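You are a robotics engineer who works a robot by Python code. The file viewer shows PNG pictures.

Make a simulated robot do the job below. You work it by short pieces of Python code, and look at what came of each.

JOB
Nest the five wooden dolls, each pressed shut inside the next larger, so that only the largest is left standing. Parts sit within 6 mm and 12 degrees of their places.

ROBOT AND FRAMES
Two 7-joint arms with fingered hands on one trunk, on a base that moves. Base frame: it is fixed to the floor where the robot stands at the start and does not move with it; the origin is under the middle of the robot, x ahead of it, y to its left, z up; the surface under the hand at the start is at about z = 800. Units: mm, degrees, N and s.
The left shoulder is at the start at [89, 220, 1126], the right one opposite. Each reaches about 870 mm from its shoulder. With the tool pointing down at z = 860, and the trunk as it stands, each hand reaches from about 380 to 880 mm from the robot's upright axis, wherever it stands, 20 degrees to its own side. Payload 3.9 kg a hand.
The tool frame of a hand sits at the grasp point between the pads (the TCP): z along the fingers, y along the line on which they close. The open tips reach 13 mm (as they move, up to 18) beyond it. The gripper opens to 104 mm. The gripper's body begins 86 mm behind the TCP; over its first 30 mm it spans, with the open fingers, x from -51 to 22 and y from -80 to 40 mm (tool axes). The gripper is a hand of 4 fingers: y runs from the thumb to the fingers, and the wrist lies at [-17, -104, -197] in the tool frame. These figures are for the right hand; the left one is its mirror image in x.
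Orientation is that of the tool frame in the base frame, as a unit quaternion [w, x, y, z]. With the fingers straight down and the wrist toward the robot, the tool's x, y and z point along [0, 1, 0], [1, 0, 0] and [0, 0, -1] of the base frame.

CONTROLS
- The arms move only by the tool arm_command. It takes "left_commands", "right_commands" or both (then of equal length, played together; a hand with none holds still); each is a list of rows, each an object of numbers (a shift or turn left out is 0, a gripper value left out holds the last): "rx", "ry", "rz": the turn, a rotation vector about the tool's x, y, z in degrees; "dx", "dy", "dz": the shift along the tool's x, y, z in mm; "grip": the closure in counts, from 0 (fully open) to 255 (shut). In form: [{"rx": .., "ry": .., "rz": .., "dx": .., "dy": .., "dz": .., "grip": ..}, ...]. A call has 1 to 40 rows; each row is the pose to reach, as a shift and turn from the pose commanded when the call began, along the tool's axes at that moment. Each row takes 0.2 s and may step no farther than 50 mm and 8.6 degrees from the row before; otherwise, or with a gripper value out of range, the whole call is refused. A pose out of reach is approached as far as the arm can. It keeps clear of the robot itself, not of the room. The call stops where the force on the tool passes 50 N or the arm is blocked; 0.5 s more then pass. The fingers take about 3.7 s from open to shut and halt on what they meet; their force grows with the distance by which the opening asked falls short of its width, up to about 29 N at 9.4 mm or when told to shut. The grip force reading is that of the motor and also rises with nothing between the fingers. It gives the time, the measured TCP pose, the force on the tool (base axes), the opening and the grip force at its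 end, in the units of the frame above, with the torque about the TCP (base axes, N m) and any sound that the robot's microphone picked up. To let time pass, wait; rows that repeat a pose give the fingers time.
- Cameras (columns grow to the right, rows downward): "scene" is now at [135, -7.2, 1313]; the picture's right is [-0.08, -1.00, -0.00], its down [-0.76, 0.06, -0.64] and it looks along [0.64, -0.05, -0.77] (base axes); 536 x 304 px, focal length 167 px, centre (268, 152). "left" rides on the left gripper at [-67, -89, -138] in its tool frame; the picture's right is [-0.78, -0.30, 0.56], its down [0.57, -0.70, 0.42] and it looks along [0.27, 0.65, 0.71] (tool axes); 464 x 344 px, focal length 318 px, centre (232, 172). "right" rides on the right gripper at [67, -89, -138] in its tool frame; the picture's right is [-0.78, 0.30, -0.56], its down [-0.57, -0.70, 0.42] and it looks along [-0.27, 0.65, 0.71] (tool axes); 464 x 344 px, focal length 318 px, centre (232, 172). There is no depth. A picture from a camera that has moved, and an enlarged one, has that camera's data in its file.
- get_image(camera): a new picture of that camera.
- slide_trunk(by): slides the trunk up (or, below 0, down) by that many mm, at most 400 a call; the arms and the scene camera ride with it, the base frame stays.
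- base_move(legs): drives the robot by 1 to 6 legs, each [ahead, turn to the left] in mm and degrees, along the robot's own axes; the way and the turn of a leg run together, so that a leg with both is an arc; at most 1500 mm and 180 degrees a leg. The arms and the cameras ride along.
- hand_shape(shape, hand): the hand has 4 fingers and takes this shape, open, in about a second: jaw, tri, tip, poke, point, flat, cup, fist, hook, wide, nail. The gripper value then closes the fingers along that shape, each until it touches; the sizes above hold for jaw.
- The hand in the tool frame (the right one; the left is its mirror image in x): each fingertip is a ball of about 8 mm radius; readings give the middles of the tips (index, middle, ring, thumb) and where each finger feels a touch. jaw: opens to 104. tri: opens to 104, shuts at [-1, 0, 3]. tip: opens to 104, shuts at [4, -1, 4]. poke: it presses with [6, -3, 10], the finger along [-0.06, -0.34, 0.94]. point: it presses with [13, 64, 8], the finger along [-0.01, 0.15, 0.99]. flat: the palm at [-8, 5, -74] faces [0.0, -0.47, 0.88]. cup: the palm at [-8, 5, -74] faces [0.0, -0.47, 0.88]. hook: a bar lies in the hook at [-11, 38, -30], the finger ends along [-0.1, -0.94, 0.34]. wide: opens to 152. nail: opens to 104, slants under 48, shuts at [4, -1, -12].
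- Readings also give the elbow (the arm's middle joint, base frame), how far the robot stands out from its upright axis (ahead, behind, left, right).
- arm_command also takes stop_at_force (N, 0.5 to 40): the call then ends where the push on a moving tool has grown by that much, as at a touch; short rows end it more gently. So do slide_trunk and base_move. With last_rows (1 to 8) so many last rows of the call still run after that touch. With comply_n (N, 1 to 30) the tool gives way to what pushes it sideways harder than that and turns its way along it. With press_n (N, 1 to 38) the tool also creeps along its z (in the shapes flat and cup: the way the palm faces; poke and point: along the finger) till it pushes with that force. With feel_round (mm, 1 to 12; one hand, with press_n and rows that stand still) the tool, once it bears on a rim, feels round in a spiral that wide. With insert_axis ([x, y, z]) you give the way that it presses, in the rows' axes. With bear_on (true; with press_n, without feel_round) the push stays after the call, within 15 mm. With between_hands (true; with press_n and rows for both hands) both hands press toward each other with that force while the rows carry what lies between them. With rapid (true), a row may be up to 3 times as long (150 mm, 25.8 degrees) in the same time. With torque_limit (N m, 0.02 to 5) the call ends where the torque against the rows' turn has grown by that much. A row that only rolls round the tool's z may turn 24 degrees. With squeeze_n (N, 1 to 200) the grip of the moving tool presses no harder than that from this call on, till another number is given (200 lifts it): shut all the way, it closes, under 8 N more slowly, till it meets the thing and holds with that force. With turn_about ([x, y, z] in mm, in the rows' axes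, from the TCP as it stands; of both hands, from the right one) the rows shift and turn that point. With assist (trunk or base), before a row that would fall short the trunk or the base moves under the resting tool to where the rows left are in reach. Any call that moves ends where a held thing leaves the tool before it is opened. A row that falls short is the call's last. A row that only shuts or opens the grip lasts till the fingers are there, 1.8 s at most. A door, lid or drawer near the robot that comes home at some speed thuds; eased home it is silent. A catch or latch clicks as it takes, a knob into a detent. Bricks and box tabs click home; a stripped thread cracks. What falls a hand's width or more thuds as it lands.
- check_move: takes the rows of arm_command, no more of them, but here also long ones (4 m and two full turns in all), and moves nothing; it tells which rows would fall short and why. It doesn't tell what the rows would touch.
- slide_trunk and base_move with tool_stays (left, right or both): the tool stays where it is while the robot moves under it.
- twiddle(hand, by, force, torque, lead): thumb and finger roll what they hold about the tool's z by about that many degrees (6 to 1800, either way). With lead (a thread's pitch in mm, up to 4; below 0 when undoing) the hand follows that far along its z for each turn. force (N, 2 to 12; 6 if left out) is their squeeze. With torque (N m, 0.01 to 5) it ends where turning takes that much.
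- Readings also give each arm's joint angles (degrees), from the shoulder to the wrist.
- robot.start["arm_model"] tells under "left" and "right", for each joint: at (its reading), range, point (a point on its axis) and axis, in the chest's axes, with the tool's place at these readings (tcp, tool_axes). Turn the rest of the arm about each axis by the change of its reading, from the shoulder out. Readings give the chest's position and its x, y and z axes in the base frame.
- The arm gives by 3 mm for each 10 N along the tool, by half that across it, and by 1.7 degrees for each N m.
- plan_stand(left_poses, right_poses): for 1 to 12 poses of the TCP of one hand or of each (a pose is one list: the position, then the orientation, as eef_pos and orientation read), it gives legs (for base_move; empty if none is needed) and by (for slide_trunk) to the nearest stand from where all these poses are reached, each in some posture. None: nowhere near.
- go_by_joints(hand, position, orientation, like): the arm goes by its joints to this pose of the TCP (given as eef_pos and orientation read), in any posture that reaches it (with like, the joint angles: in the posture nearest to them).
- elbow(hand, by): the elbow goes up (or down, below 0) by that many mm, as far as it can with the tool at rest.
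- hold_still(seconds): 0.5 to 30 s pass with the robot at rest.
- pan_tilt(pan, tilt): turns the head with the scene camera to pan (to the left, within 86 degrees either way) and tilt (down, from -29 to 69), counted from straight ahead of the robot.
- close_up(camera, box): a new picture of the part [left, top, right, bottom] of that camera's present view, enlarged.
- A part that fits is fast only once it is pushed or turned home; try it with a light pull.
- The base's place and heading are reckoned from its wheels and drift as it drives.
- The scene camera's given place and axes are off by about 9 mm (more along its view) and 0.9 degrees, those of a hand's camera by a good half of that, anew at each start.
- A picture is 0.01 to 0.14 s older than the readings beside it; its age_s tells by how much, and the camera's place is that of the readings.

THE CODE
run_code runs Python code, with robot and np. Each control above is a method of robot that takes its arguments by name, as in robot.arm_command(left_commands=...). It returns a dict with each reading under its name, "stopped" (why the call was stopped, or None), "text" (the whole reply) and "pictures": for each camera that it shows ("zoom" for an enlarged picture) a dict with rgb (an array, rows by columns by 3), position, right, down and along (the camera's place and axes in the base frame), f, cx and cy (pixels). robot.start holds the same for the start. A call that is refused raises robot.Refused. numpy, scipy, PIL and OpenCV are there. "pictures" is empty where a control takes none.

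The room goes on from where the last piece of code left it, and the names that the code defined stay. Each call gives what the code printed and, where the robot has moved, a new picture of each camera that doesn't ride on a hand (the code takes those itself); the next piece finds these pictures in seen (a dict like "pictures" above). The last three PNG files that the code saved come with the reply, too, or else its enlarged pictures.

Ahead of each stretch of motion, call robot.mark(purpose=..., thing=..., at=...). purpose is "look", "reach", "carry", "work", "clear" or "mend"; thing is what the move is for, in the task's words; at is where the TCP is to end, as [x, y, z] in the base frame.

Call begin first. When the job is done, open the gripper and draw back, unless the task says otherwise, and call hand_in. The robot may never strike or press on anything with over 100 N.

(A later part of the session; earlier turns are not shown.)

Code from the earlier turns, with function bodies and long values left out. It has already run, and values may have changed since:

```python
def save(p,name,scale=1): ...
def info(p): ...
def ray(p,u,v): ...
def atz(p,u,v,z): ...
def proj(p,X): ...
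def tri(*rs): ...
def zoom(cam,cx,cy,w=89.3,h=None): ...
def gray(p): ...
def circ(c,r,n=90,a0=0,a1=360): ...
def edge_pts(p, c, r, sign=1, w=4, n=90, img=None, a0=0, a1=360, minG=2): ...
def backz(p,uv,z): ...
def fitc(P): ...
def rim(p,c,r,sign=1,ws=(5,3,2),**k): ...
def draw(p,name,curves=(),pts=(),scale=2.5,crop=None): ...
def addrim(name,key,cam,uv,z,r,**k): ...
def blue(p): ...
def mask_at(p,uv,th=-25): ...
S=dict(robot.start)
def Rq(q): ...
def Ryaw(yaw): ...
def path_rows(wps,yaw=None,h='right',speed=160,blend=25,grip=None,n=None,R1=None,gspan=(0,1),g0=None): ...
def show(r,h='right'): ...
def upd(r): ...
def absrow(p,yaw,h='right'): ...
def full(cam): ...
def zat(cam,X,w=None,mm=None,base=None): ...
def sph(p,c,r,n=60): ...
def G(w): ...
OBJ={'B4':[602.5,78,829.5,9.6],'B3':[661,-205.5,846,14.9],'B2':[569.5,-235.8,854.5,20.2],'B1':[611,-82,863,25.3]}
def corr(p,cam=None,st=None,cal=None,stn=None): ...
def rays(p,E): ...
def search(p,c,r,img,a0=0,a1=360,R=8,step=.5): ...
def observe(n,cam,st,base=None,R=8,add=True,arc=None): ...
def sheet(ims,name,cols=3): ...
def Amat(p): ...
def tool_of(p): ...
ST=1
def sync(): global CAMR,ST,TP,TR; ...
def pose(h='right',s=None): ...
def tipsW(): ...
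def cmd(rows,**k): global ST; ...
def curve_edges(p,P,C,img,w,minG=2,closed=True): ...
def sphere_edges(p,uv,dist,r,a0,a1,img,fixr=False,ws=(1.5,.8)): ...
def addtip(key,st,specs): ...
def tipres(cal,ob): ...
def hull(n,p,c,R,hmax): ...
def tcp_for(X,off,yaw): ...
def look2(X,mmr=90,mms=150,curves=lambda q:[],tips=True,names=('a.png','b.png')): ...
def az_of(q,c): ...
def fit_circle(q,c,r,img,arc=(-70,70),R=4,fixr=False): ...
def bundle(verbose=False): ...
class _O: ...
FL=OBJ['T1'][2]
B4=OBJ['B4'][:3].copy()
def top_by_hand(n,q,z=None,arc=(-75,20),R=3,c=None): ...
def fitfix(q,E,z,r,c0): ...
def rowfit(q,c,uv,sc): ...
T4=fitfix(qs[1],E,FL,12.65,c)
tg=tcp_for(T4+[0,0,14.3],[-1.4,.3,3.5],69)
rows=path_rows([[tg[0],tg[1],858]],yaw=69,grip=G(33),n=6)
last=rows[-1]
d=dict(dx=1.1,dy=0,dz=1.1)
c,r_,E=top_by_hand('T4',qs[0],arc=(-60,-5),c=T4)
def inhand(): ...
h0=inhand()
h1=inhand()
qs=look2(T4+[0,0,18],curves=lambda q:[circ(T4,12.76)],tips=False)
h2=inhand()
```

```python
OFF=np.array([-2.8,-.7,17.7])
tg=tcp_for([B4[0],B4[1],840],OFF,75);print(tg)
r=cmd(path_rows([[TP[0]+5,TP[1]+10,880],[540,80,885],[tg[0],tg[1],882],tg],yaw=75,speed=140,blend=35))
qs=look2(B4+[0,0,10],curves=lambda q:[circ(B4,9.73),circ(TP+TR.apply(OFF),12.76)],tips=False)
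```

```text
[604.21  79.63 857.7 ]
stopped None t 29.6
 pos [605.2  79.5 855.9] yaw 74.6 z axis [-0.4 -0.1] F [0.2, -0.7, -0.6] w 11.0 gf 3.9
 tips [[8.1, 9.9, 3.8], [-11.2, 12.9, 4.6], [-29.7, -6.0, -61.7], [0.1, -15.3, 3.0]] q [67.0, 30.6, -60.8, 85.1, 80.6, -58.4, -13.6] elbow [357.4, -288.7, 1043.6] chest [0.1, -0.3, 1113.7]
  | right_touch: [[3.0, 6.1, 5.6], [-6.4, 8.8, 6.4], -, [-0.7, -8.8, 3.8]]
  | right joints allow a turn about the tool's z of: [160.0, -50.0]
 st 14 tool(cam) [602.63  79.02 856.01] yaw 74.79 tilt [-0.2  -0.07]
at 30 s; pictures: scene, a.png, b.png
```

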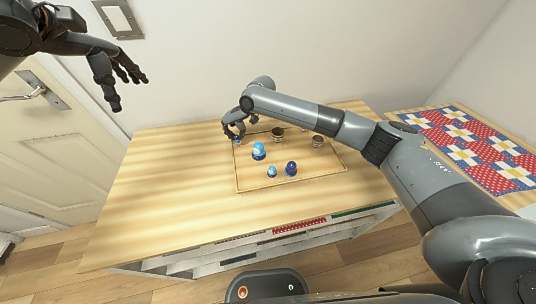

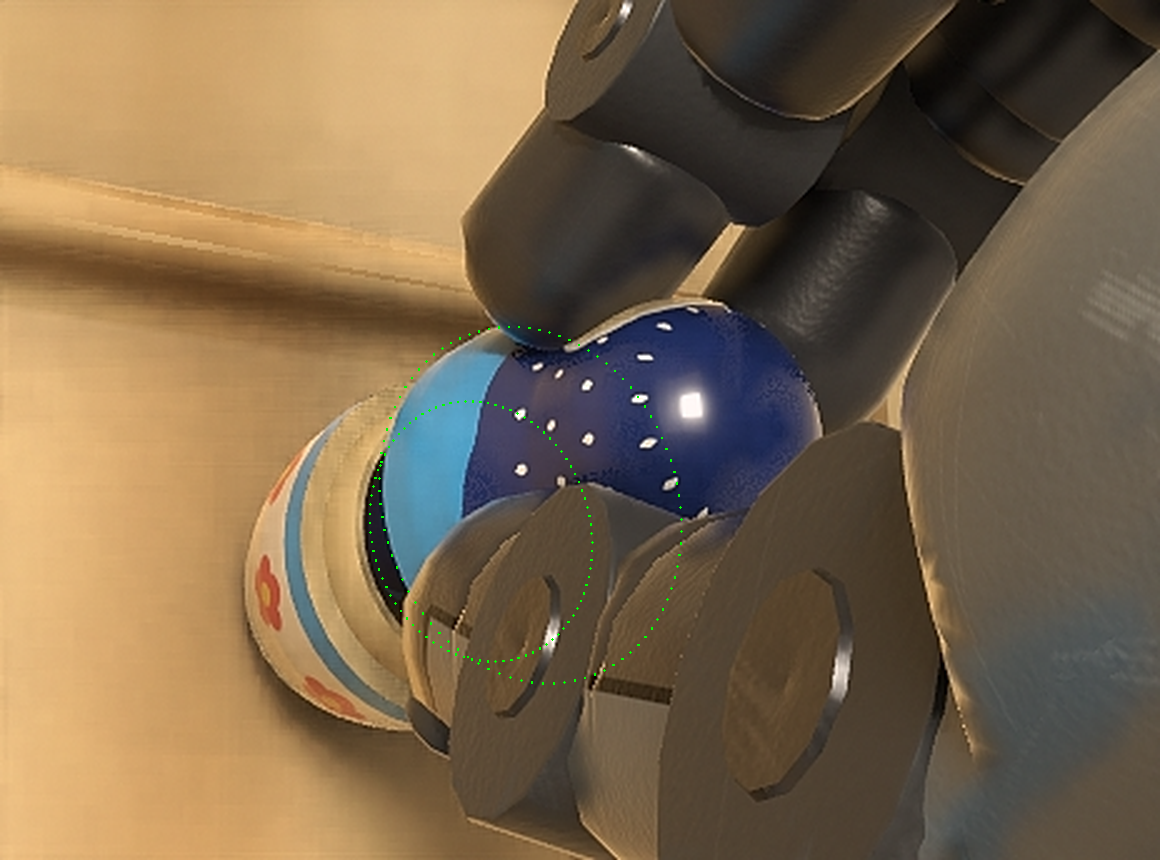

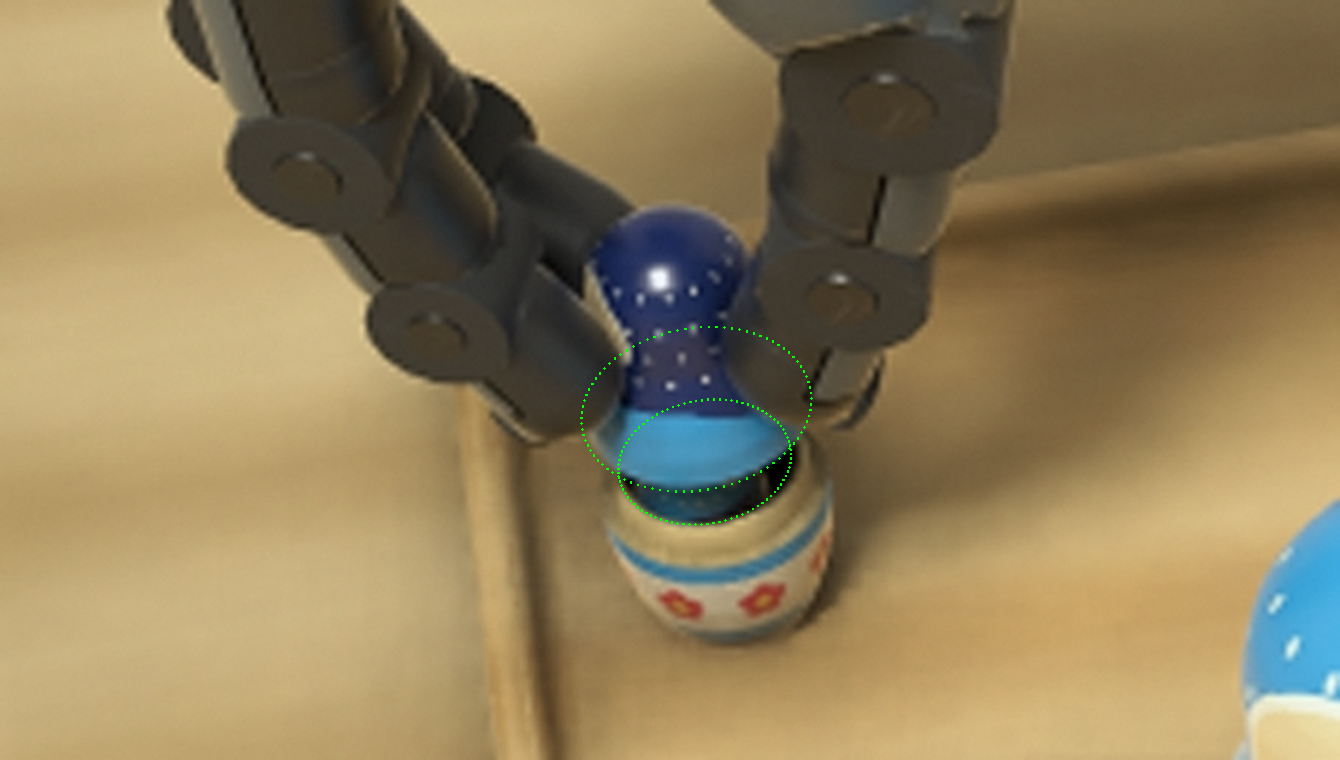

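```python
def lumblue(q):
    a=np.asarray(q['rgb']).astype(float);return -a[...,2]
def align(qs,Bc,rb,rt,off,arcsB=((-35,5),(-50,60)),arcsT=((-50,-10),(-45,50)),imgs=(lumblue,lumblue)):
    zt=(TP+TR.apply(off));out=[];ims=[]
    for q,ab,at,im in zip(qs,arcsB,arcsT,imgs):
        c,r_,E,qq=fit_circle(q,np.array(Bc),rb,gray(q),arc=ab,R=2);cb=fitfix(q,E,Bc[2],rb,Bc)
        c,r2,E2,qq2=fit_circle(q,zt,rt,im(q),arc=at,R=2.5);ct=fitfix(q,E2,zt[2],rt,zt)
        print(q['cam'],'bottom',cb,'top',ct,'move',(cb-ct),'r %.1f %.1f'%(r_,r2),'top in tool',TR.inv().apply(ct-TP));out.append(cb-ct)
        ims.append(draw(q,None,pts=[E,E2],curves=[circ(cb,rb),circ(ct,rt)],scale=2))
    sheet(ims,'a.png');return out
mv=align(qs,B4,9.73,12.7,OFF,arcsT=((-35,-5),(-45,50)))
```

```text
right bottom [606.29  77.67 827.99] top [605.33  77.31 838.3 ] move [  0.95   0.36 -10.32] r 9.8 12.4 top in tool [-3.11 -0.91 17.7 ]
scene bottom [606.53  77.58 827.99] top [605.72  77.36 838.3 ] move [  0.82   0.22 -10.32] r 10.3 13.2 top in tool [-3.47 -0.75 17.7 ]
at 30 s; pictures: none, as the robot has not moved
```

```python
p0=TP.copy()
r=cmd(path_rows([p0+[.9,.3,-4],p0+[.9,.3,-14.5]],speed=14,blend=3),stop_at_force=3)
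qs=look2(B4+[0,0,3],curves=lambda q:[circ(B4,9.73),circ(TP+TR.apply(OFF),12.76)],tips=False,mms=110)
```

```text
stopped None t 31.5
 pos [606.7  80.2 841.9] yaw 74.6 z axis [-0.2 -0.1] F [-0.1, 0.7, 1.6] w 11.0 gf 4.5
 tips [[8.1, 9.9, 3.8], [-11.2, 12.9, 4.6], [-29.7, -6.0, -61.7], [0.1, -15.3, 3.0]] q [66.1, 29.8, -61.3, 83.9, 80.0, -57.3, -14.5] elbow [358.5, -285.1, 1035.9] chest [-0.0, -0.2, 1113.8]
  | right_touch: [[3.4, 5.2, 4.6], [-7.4, 8.9, 7.2], -, [-1.0, -8.5, 4.1]]
  | right joints allow a turn about the tool's z of: [150.0, -50.0]
 st 15 tool(cam) [605.49  79.46 842.39] yaw 74.61 tilt [-0.18 -0.11]
at 32 s; pictures: scene, a.png, b.png
```

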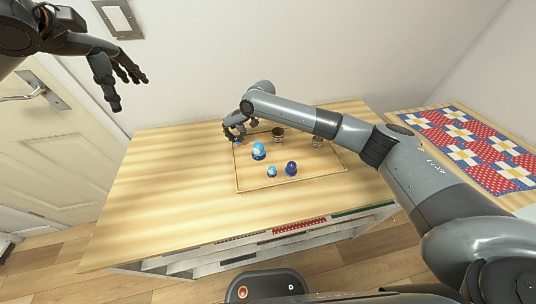

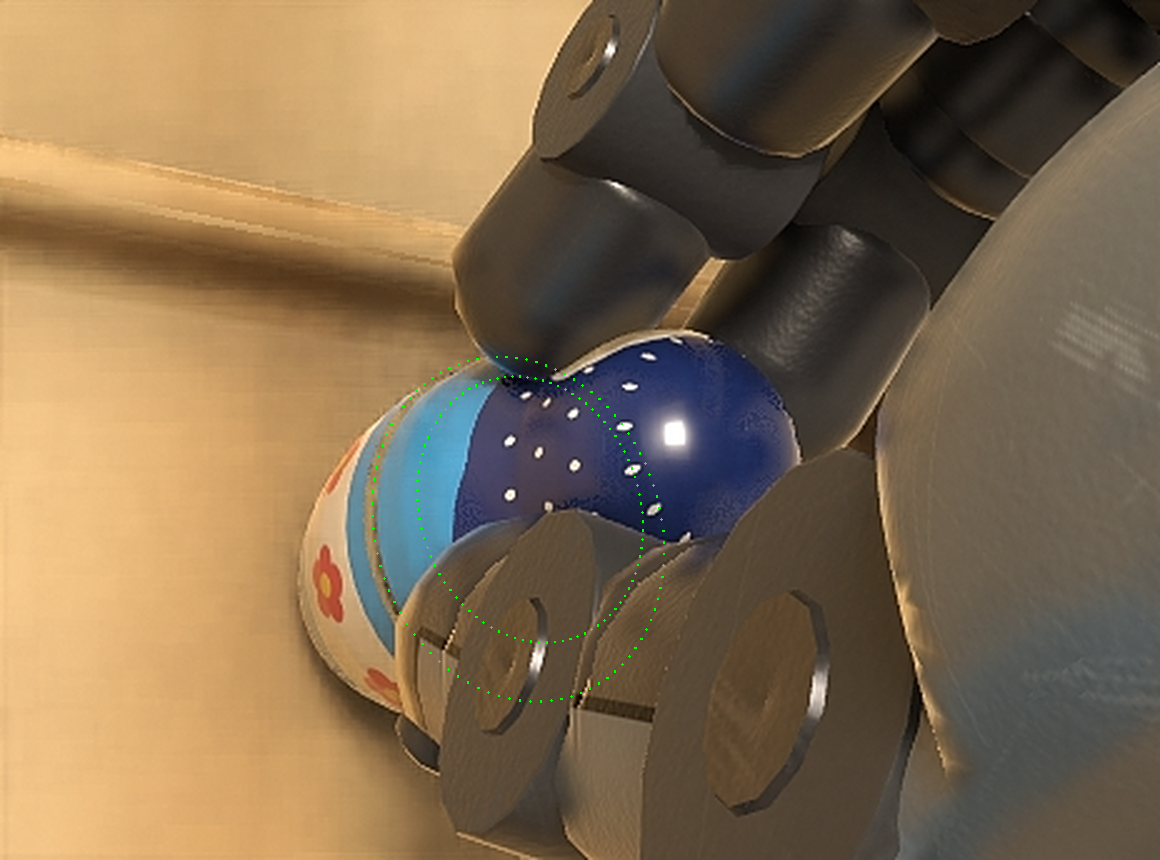

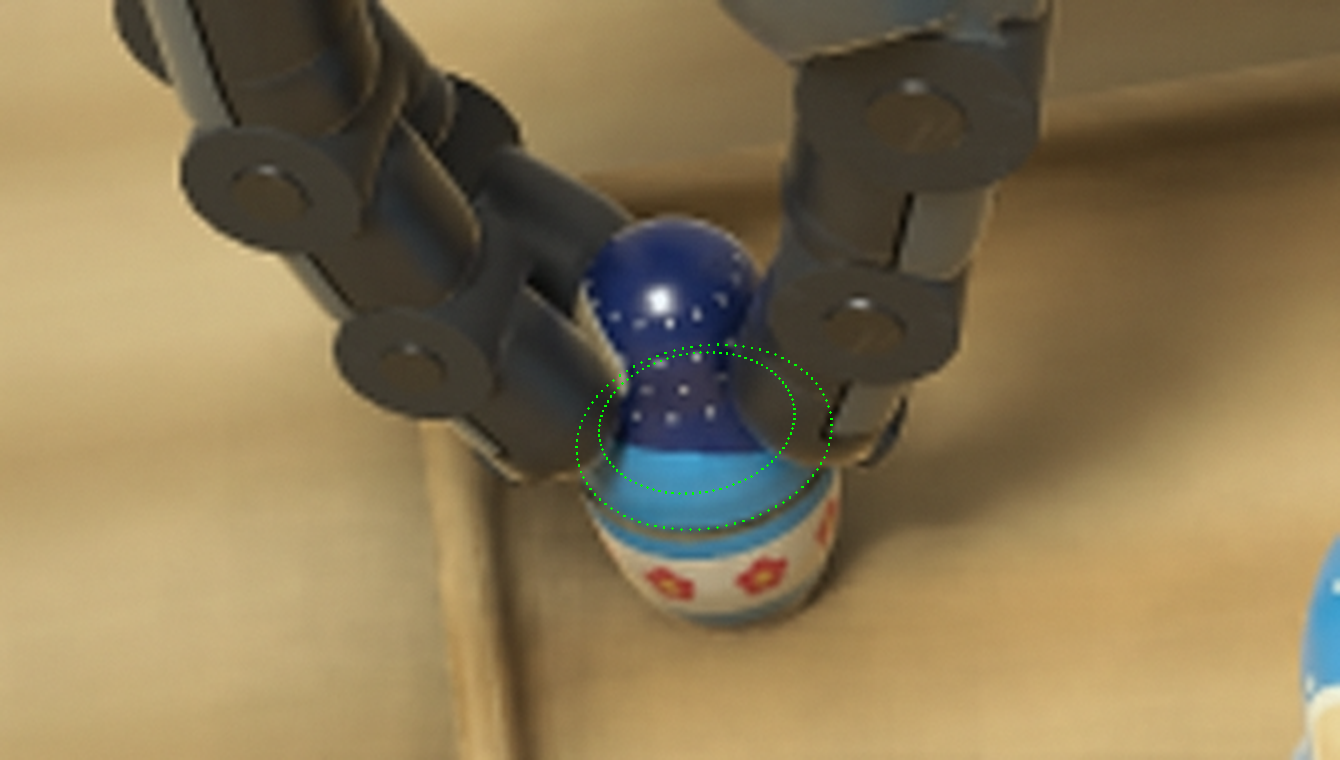

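```python
robot.mark(purpose='work',thing='second smallest doll',at=[605,79,840])
r=cmd([dict(dz=1,grip=255),dict(dz=2),dict(dz=3),dict(dz=4),dict(dz=4.8)],squeeze_n=7,stop_at_force=16)
qs=look2(B4+[0,0,3],tips=False,mms=110)
```

```text
stopped None t 33.1
 pos [605.7  80.1 842.5] yaw 74.6 z axis [ 0.2 -0. ] F [-0.5, 0.7, 7.1] w 10.2 gf 7.1
 tips [[8.1, 9.9, 3.8], [-11.2, 12.9, 4.6], [-30.1, -4.1, -64.6], [0.1, -15.3, 3.0]] q [65.8, 29.8, -61.4, 84.1, 79.7, -57.0, -14.4] elbow [356.7, -289.0, 1036.3] chest [-0.6, 0.4, 1114.7]
  | right_touch: [[3.1, 5.9, 5.2], [-6.2, 10.2, 9.2], -, [-0.3, -10.4, 4.8]]
  | right joints allow a turn about the tool's z of: [150.0, -50.0]
 st 16 tool(cam) [604.63  79.51 841.88] yaw 74.59 tilt [0.08 0.13]
at 33 s; pictures: scene, a.png, b.png
```

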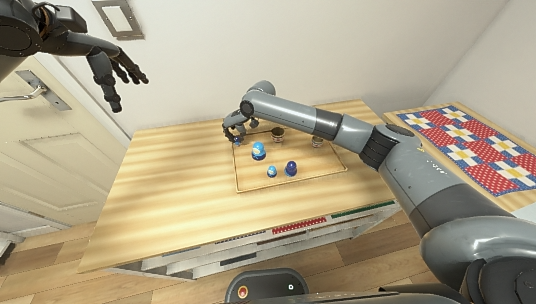

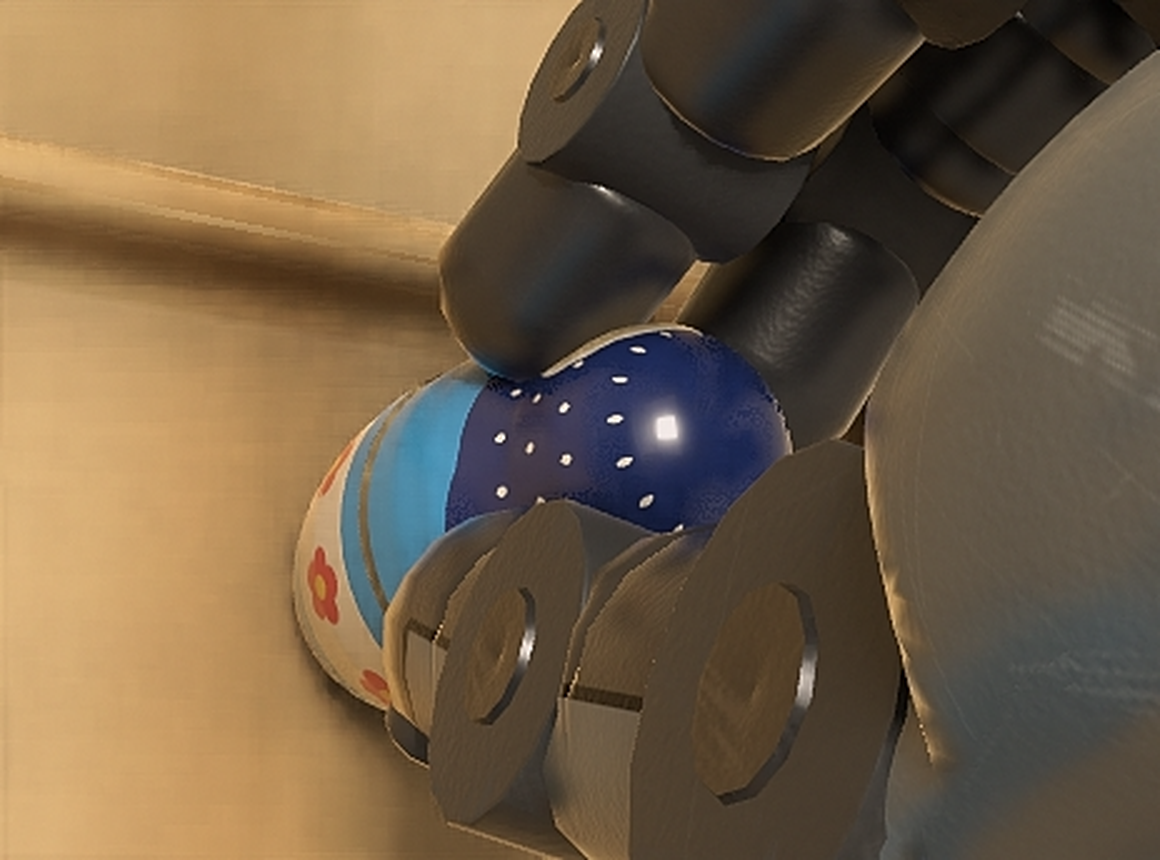

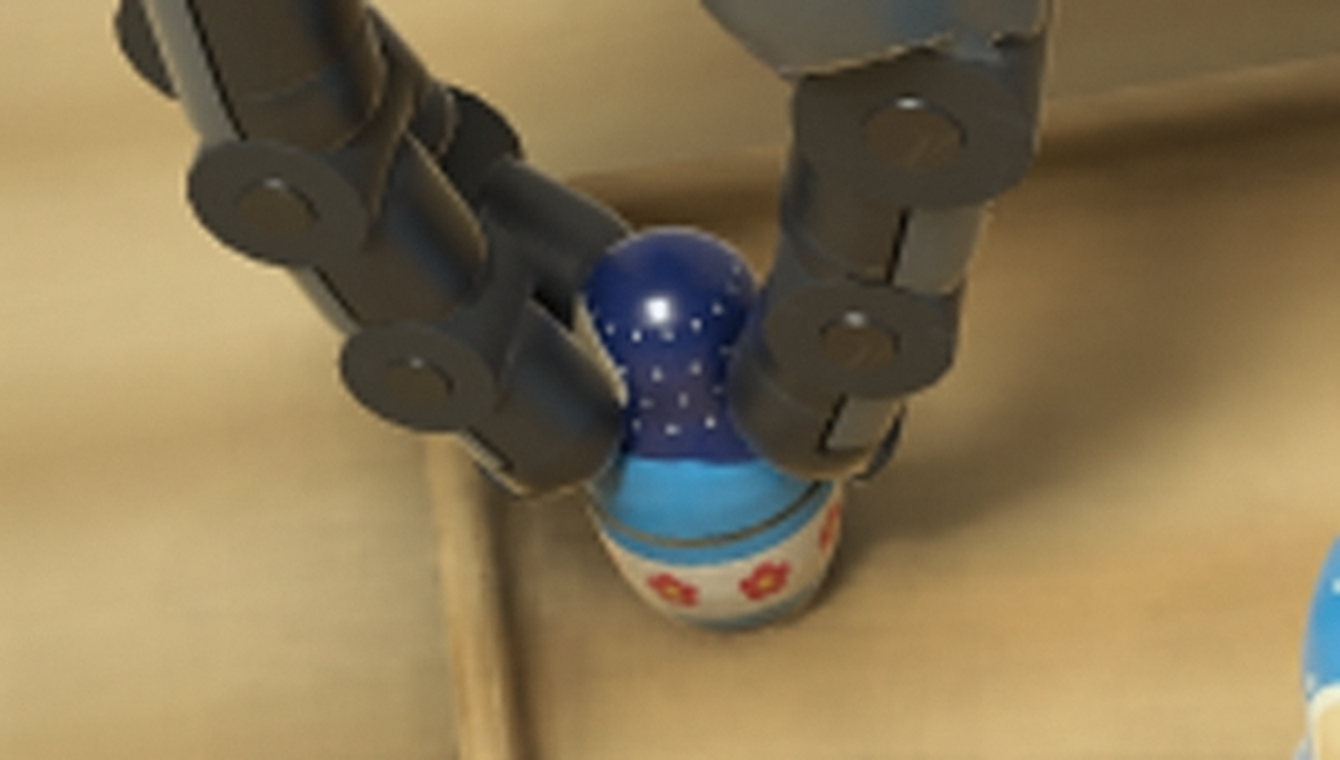

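```python
r=cmd([dict(dz=1,grip=255),dict(dz=2.5),dict(dz=4),dict(dz=5.2),dict(dz=6)],squeeze_n=11,stop_at_force=16)
qs=look2(B4+[0,0,3],tips=False,mms=110)
```

```text
stopped None t 34.4
 pos [605.6  80.7 840.8] yaw 74.6 z axis [0.4 0.3] F [-1.3, -0.9, 14.0] w 10.2 gf 10.9
 tips [[7.8, 9.4, 4.0], [-11.2, 13.2, 3.5], [-30.1, -4.1, -64.6], [1.0, -15.6, 3.0]] q [65.6, 29.7, -61.4, 83.9, 79.4, -56.7, -14.7] elbow [355.4, -284.6, 1035.6] chest [-2.1, -0.7, 1114.1]
  | right_touch: [[4.3, 5.8, 5.7], [-7.2, 10.3, 10.4], -, [0.6, -9.7, 5.0]]
  | right joints allow a turn about the tool's z of: [150.0, -50.0]
  | heard: snap
 st 17 tool(cam) [603.37  81.33 840.75] yaw 74.69 tilt [0.4 0.2]
at 34 s; pictures: scene, a.png, b.png
```

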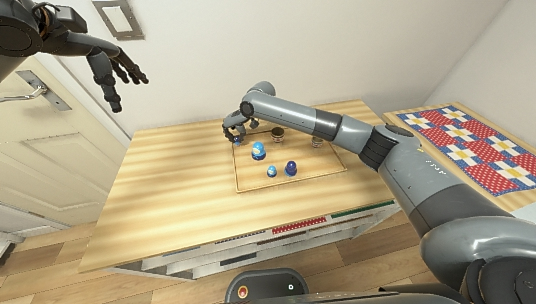

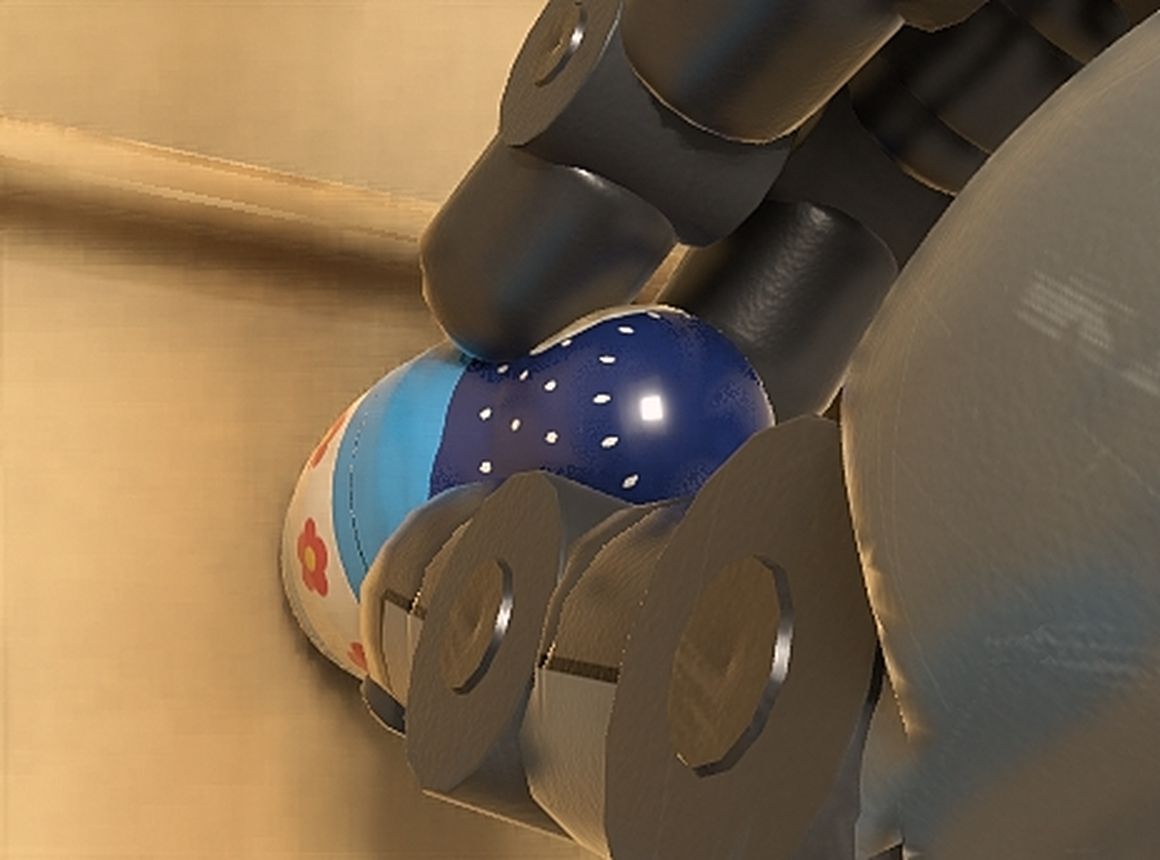

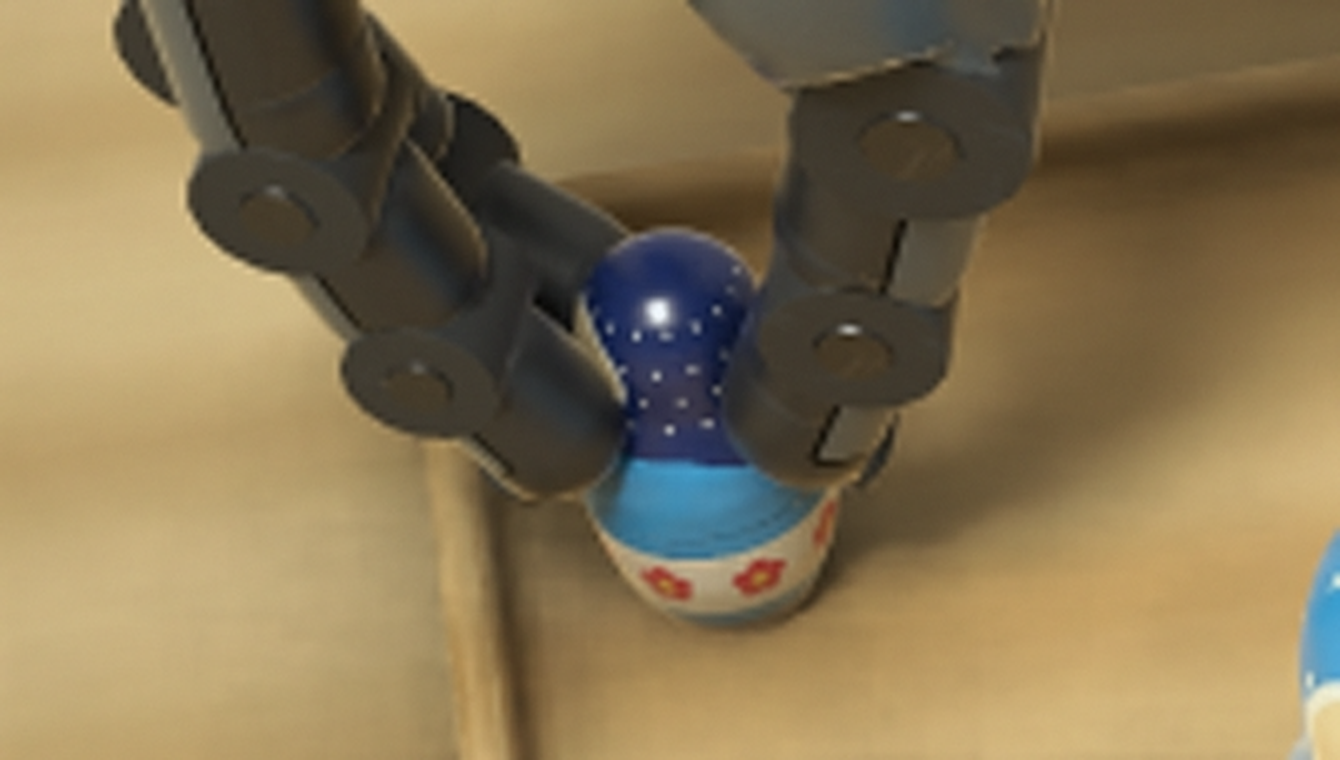

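```python
r=cmd([dict(dz=-8,grip=255),dict(dz=-12),dict(dz=-16),dict(dz=-19)],squeeze_n=4.5)
qs=look2(B4+[0,0,6],tips=False,mms=110)
sheet([draw(h,None,scale=1.4) for h in (h1,inhand())],'a.png')
```

```text
stopped None t 35.7
 pos [606.9  78.9 849.9] yaw 74.5 z axis [-0.1 -0.1] F [-0.5, -0.1, -0.8] w 10.4 gf 4.1
 tips [[7.7, 9.7, 4.6], [-10.7, 13.0, 3.9], [-29.7, -5.0, -62.6], [-0.3, -15.8, 3.6]] q [66.4, 30.2, -60.6, 84.4, 80.3, -58.3, -14.2] elbow [359.1, -289.8, 1039.5] chest [0.2, 0.7, 1113.6]
  | right_touch: [[2.7, 5.3, 5.9], [-7.1, 9.5, 6.9], -, [-0.5, -10.0, 4.1]]
  | right joints allow a turn about the tool's z of: [160.0, -50.0]
 st 18 tool(cam) [605.69  79.34 850.57] yaw 74.69 tilt [-0.18 -0.04]
at 36 s; pictures: scene, b.png, a.png
```

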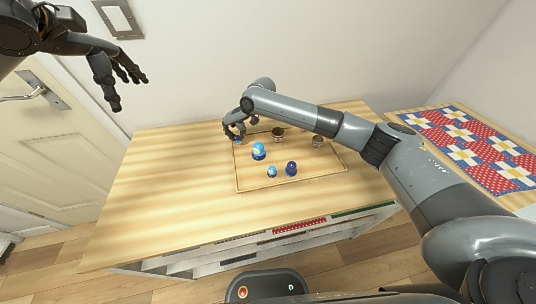

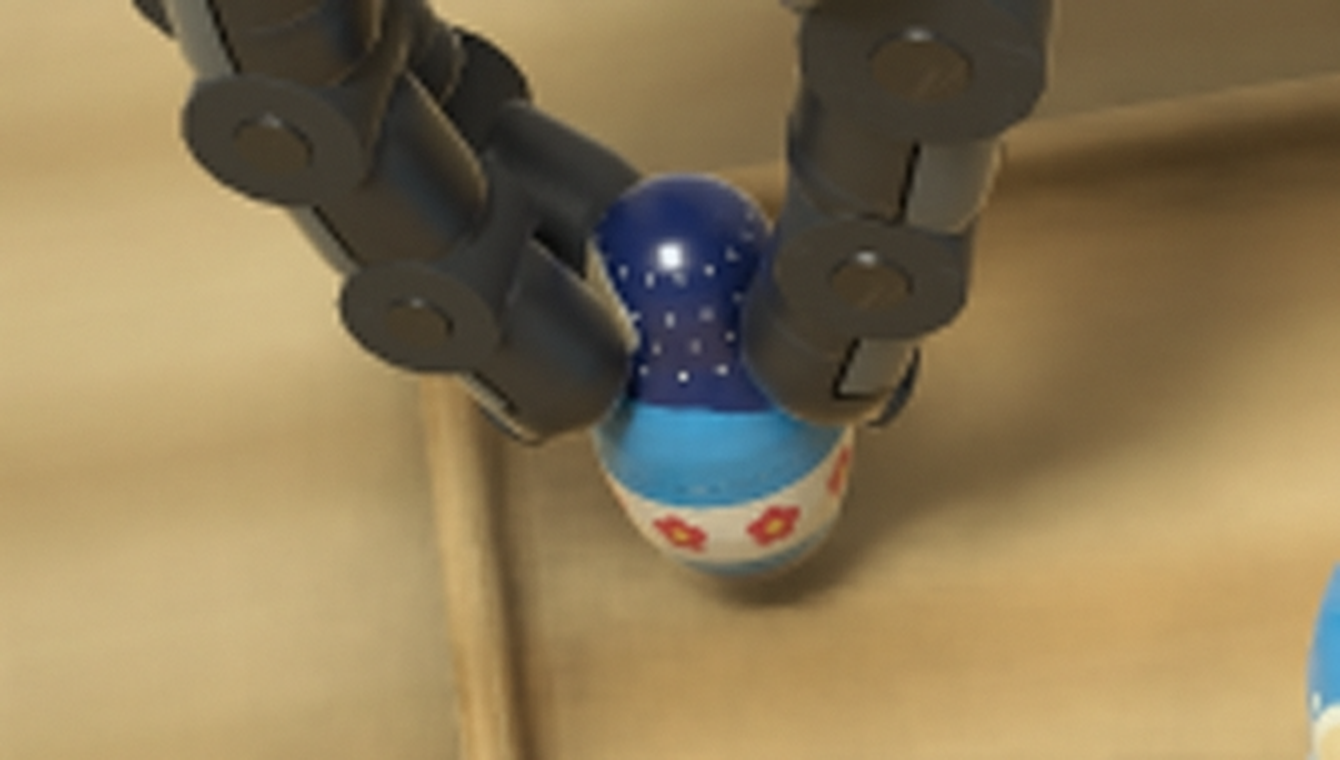

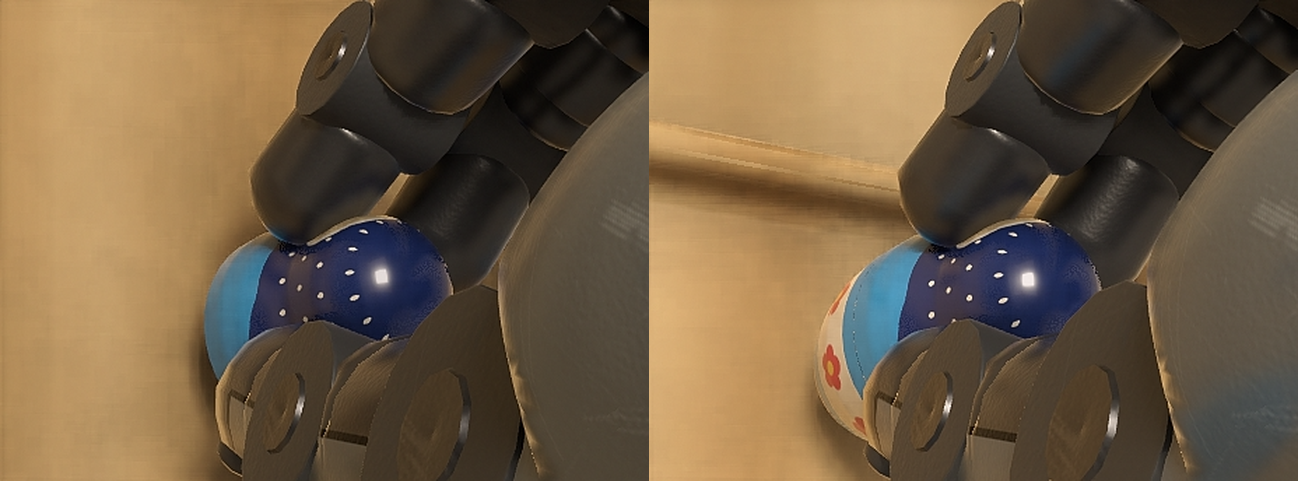

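```python
B3=OBJ['B3'][:3].copy()
OFF=np.array([-3.1,-1.4,17.7])
tg=tcp_for([B3[0],B3[1],845+17.6],OFF,65);print(tg)
robot.mark(purpose='carry',thing='second smallest doll',at=[float(tg[0]),float(tg[1]),848.0])
r=cmd(path_rows([[TP[0]+3,TP[1],915],[tg[0],tg[1],915],tg],yaw=65,speed=170,blend=35))
qs=look2(B3+[0,0,14],curves=lambda q:[circ(B3,15.04),circ(TP+TR.apply(OFF),12.76)],tips=False,mmr=110)
```

```text
[ 670.65 -205.75  880.3 ]
stopped None t 39.8
 pos [ 671.4 -206.4  878.9] yaw 65.2 z axis [ 0.2 -0. ] F [-0.2, 0.5, 0.5] w 10.1 gf 3.9
 tips [[7.7, 9.7, 4.6], [-10.7, 13.0, 3.9], [-29.9, -4.8, -62.1], [-0.3, -15.8, 3.6]] q [57.6, 54.6, -45.6, 78.7, 97.0, -67.1, -38.3] elbow [303.5, -406.7, 1061.6] chest [0.2, 0.6, 1114.0]
  | right_touch: [[3.2, 5.5, 4.7], [-6.4, 9.4, 7.2], -, [-1.5, -10.1, 5.3]]
  | right joints allow a turn about the tool's z of: [190.0, -40.0]
 st 19 tool(cam) [ 670.33 -206.65  880.22] yaw 65.29 tilt [ 0.15 -0.04]
at 40 s; pictures: scene, a.png, b.png
```

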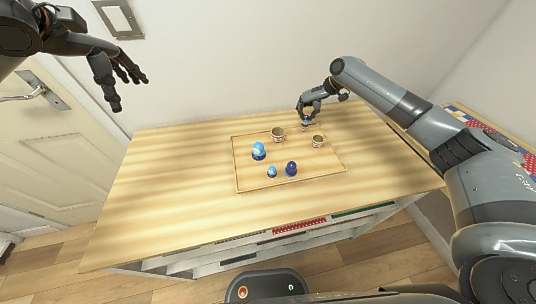

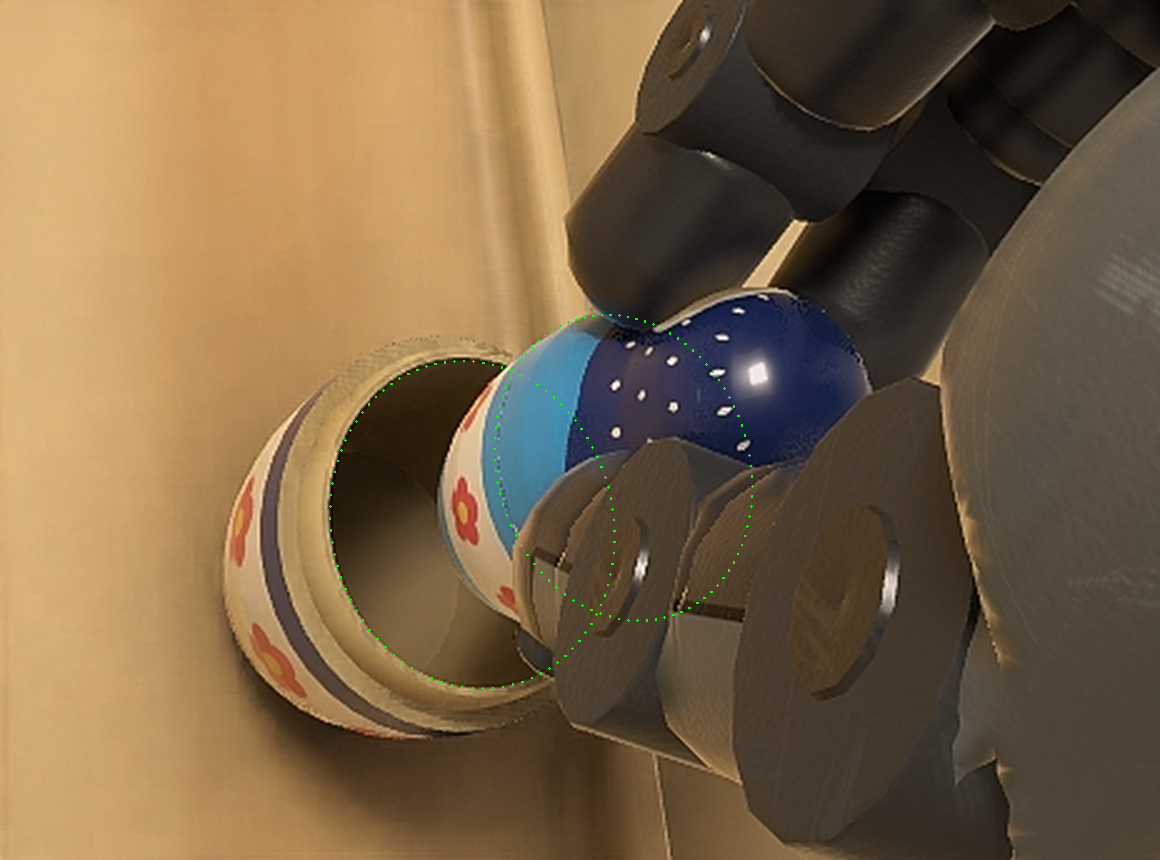

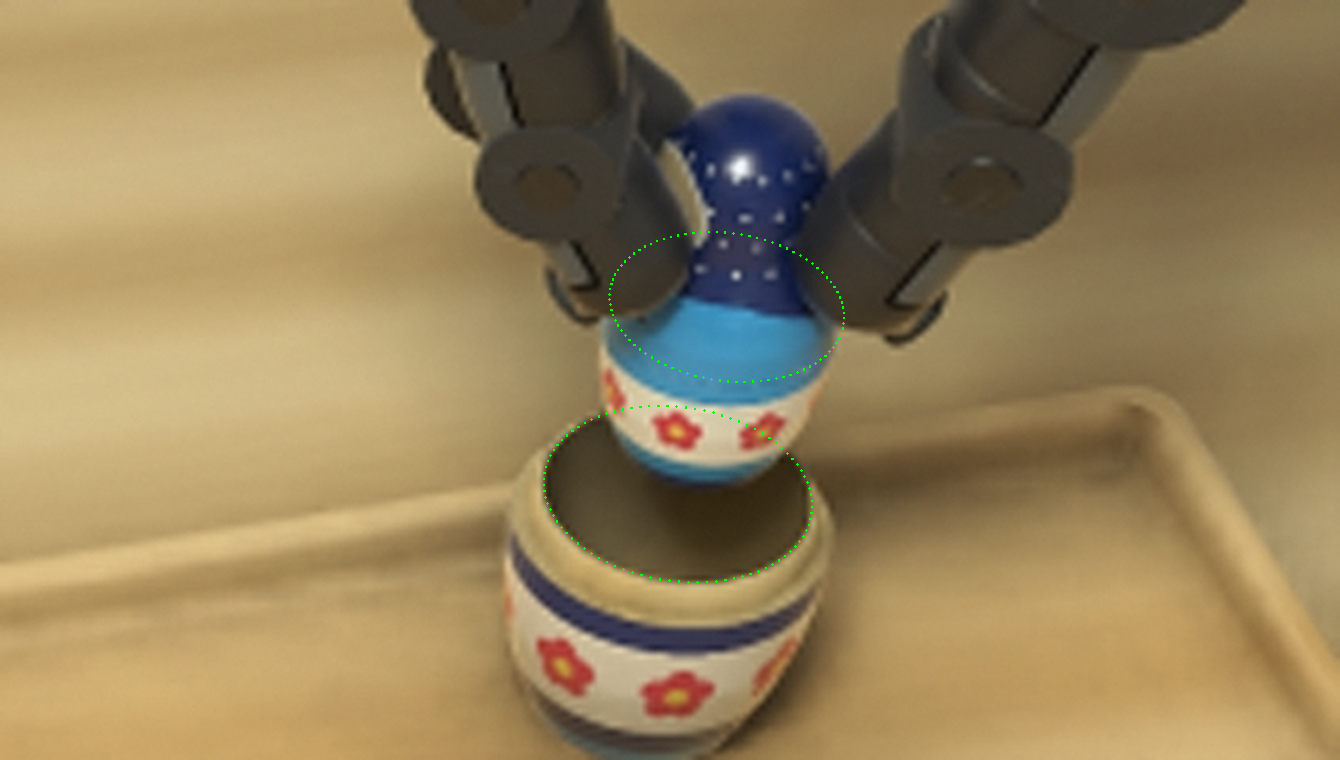

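```python
p0=TP.copy()
r=cmd(path_rows([p0+[.4,.5,-6],[p0[0]+.4,p0[1]+.5,848.7]],speed=35,blend=3),stop_at_force=3)
qs=look2(B3+[0,0,3],curves=lambda q:[circ(B3,15.04)],tips=False,mmr=110)
```

```text
stopped None t 41.6
 pos [ 672.5 -203.9  846.9] yaw 65.3 z axis [0.2 0.1] F [0.2, 0.4, 0.5] w 10.1 gf 4.9
 tips [[7.7, 9.7, 4.6], [-10.7, 13.0, 3.9], [-29.9, -4.8, -62.1], [-0.3, -15.8, 3.6]] q [56.0, 53.3, -47.4, 77.3, 96.6, -64.2, -40.3] elbow [302.9, -402.1, 1055.6] chest [-0.2, 0.2, 1114.9]
  | right_touch: [[4.3, 7.4, 6.7], [-7.4, 8.7, 6.9], -, [-1.4, -10.6, 5.0]]
  | right joints allow a turn about the tool's z of: [190.0, -40.0]
 st 20 tool(cam) [ 669.61 -205.39  848.75] yaw 65.41 tilt [0.19 0.03]
at 42 s; pictures: scene, a.png, b.png
```

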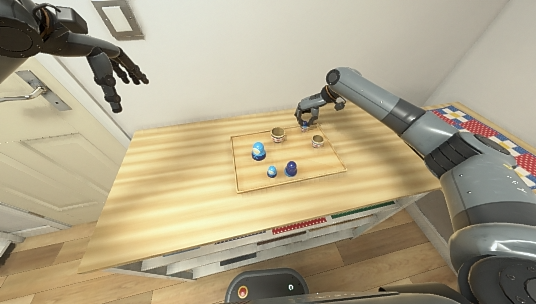

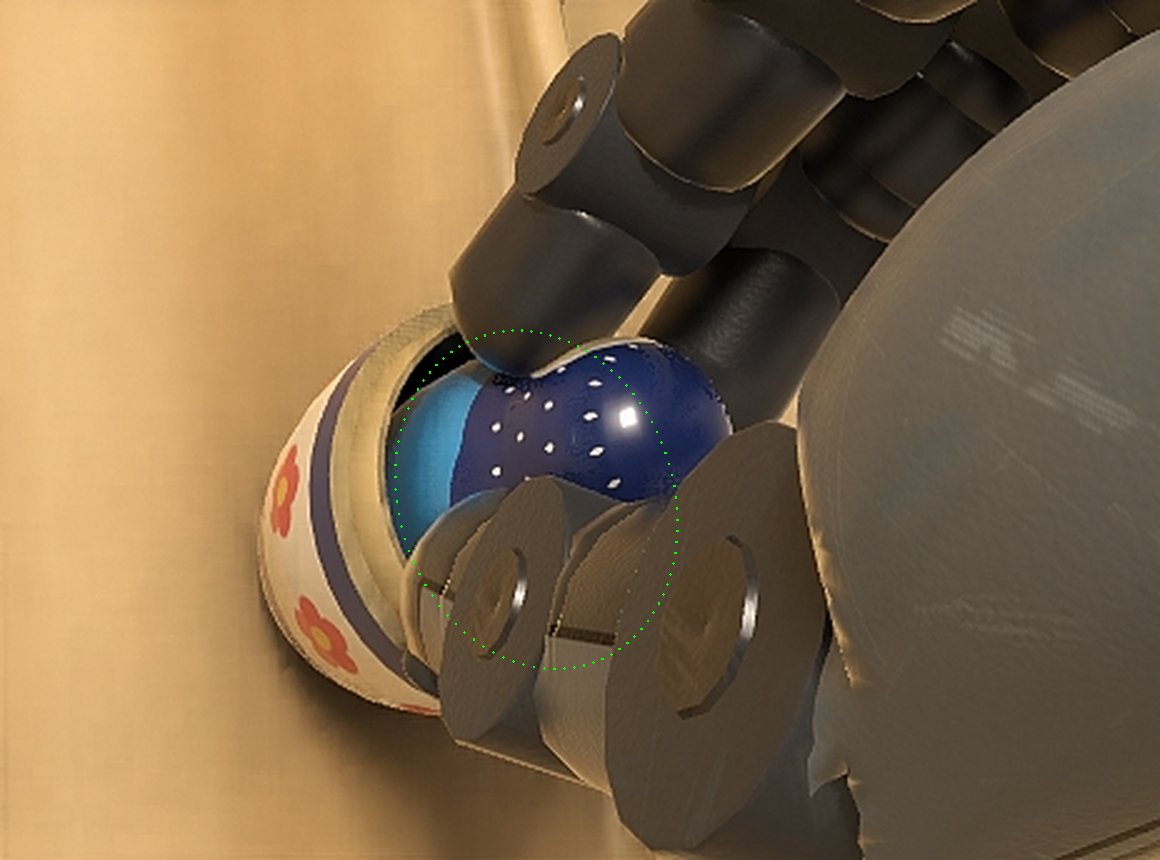

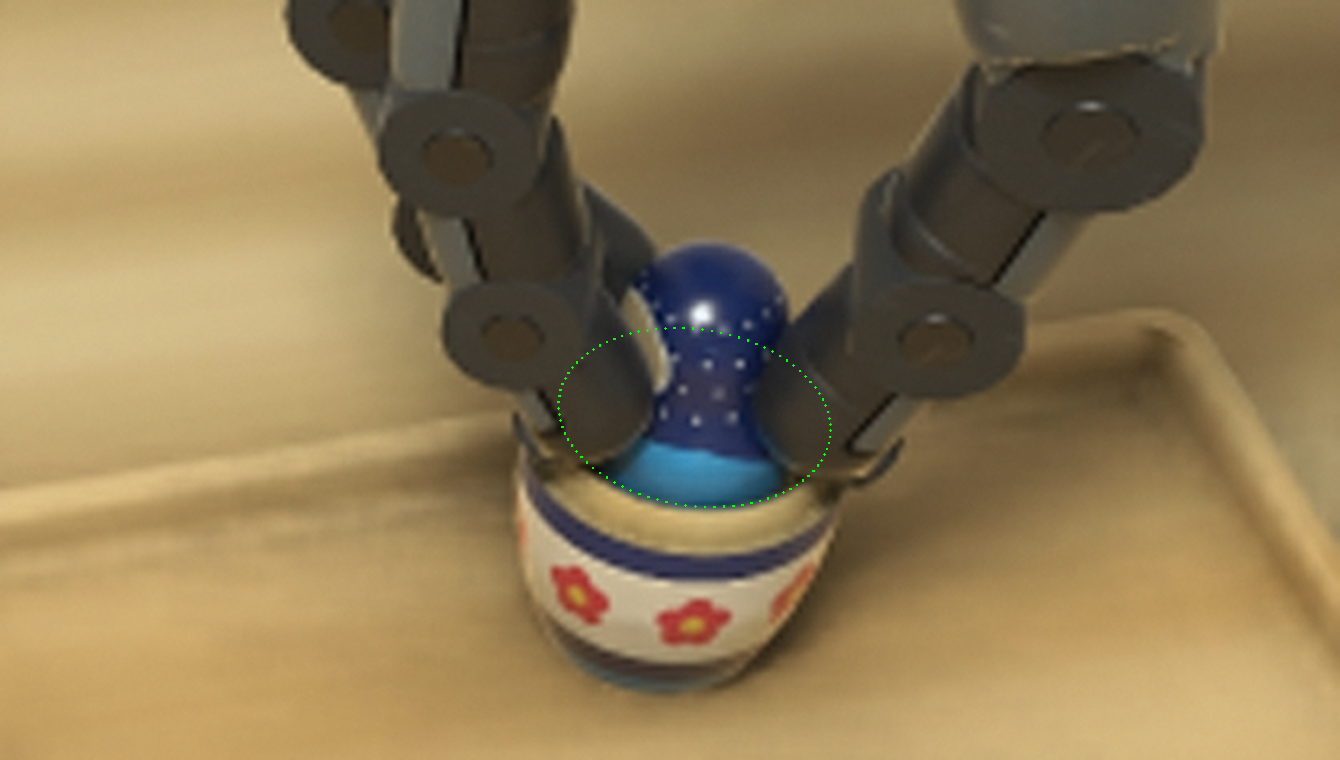

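```python
robot.mark(purpose='clear',thing='second smallest doll',at=[670,-206,885])
r=cmd([dict(grip=G(20)),dict(dz=-1,grip=G(30)),dict(dz=-6,grip=G(36)),dict(dz=-17,grip=G(43)),dict(dz=-29),dict(dz=-36)])
qs=look2(B3+[0,0,3],curves=lambda q:[circ(B3,15.04)],tips=False,mmr=110,names=('c.png','d.png'))
sheet([draw(q,None,scale=1.6) for q in qs],'c.png')
c,r_,E,qq=fit_circle(qs[1],B3,15.04,gray(qs[1]),arc=(-90,90));print('B3 scene',c,r_)
c,r_,E,qq=fit_circle(qs[0],B3,15.04,gray(qs[0]),arc=(-110,30));print('B3 hand',c,r_)
T3=OBJ['T3'][:3].copy()
tg=tcp_for(T3+[0,0,20.3],[-2,.2,3.7],52);print(tg)
robot.mark(purpose='reach',thing='top of the middle doll',at=[float(v) for v in tg])
r=cmd(path_rows([[630,-175,903],[tg[0],tg[1],900],tg+[0,0,1]],yaw=52,speed=180,blend=35))
qs=look2(T3+[0,0,16],curves=lambda q:[circ(T3,17.97)],mmr=110)
print('in tool',TR.inv().apply(T3+[0,0,20.3]-TP));c,r_,E=top_by_hand('T3',qs[0],arc=(-65,5));print(TR.inv().apply(fitfix(qs[0],E,FL,18,c)-TP))
```

```text
stopped None t 44.2
 pos [ 669.6 -206.9  884.6] yaw 65.2 z axis [0.2 0.1] F [0.6, 0.9, -0.8] w 41.0 gf 0.1
 tips [[8.3, 28.7, 3.9], [-11.4, 29.0, 3.6], [-30.0, -7.1, -54.5], [0.4, -30.2, 2.7]] q [57.9, 55.2, -45.7, 79.5, 97.3, -67.2, -37.7] elbow [303.3, -408.8, 1067.7] chest [-0.2, 0.2, 1114.9]
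  | right joints allow a turn about the tool's z of: [190.0, -50.0]
 st 21 tool(cam) [ 669.61 -206.14  885.79] yaw 65.31 tilt [0.15 0.03]
B3 scene [ 676.51 -210.04  835.44] 15.030659568062113
B3 hand [ 677.17 -209.87  835.44] 15.17450729642913
[457.33 -45.95 830.15]
stopped None t 47.5
 pos [459.7 -44.7 827.6] yaw 51.8 z axis [0. 0.] F [0.6, 0.3, -0.6] w 41.1 gf 0.0
 tips [[8.3, 28.7, 3.9], [-11.4, 29.0, 3.6], [-30.0, -7.1, -54.5], [0.4, -30.2, 2.7]] q [40.2, 61.6, -58.8, 133.4, 47.4, -56.5, 28.8] elbow [240.7, -444.5, 1019.6] chest [-0.3, 0.3, 1114.6]
  | right joints allow a turn about the tool's z of: [80.0, -210.0]
 st 22 tool(cam) [458.92 -44.37 828.69] yaw 51.97 tilt [ 0.01 -0.04]
in tool [-1.72 -2.02  2.24]
T3 seen at [458.97 -47.12 806.15] r 17.82 (np.int64(90), 90, 0.03) in tool [-1.72 -2.12 22.54]
[-1.9  -2.06 22.54]
at 47 s; pictures: scene, c.png, a.png, b.png
```

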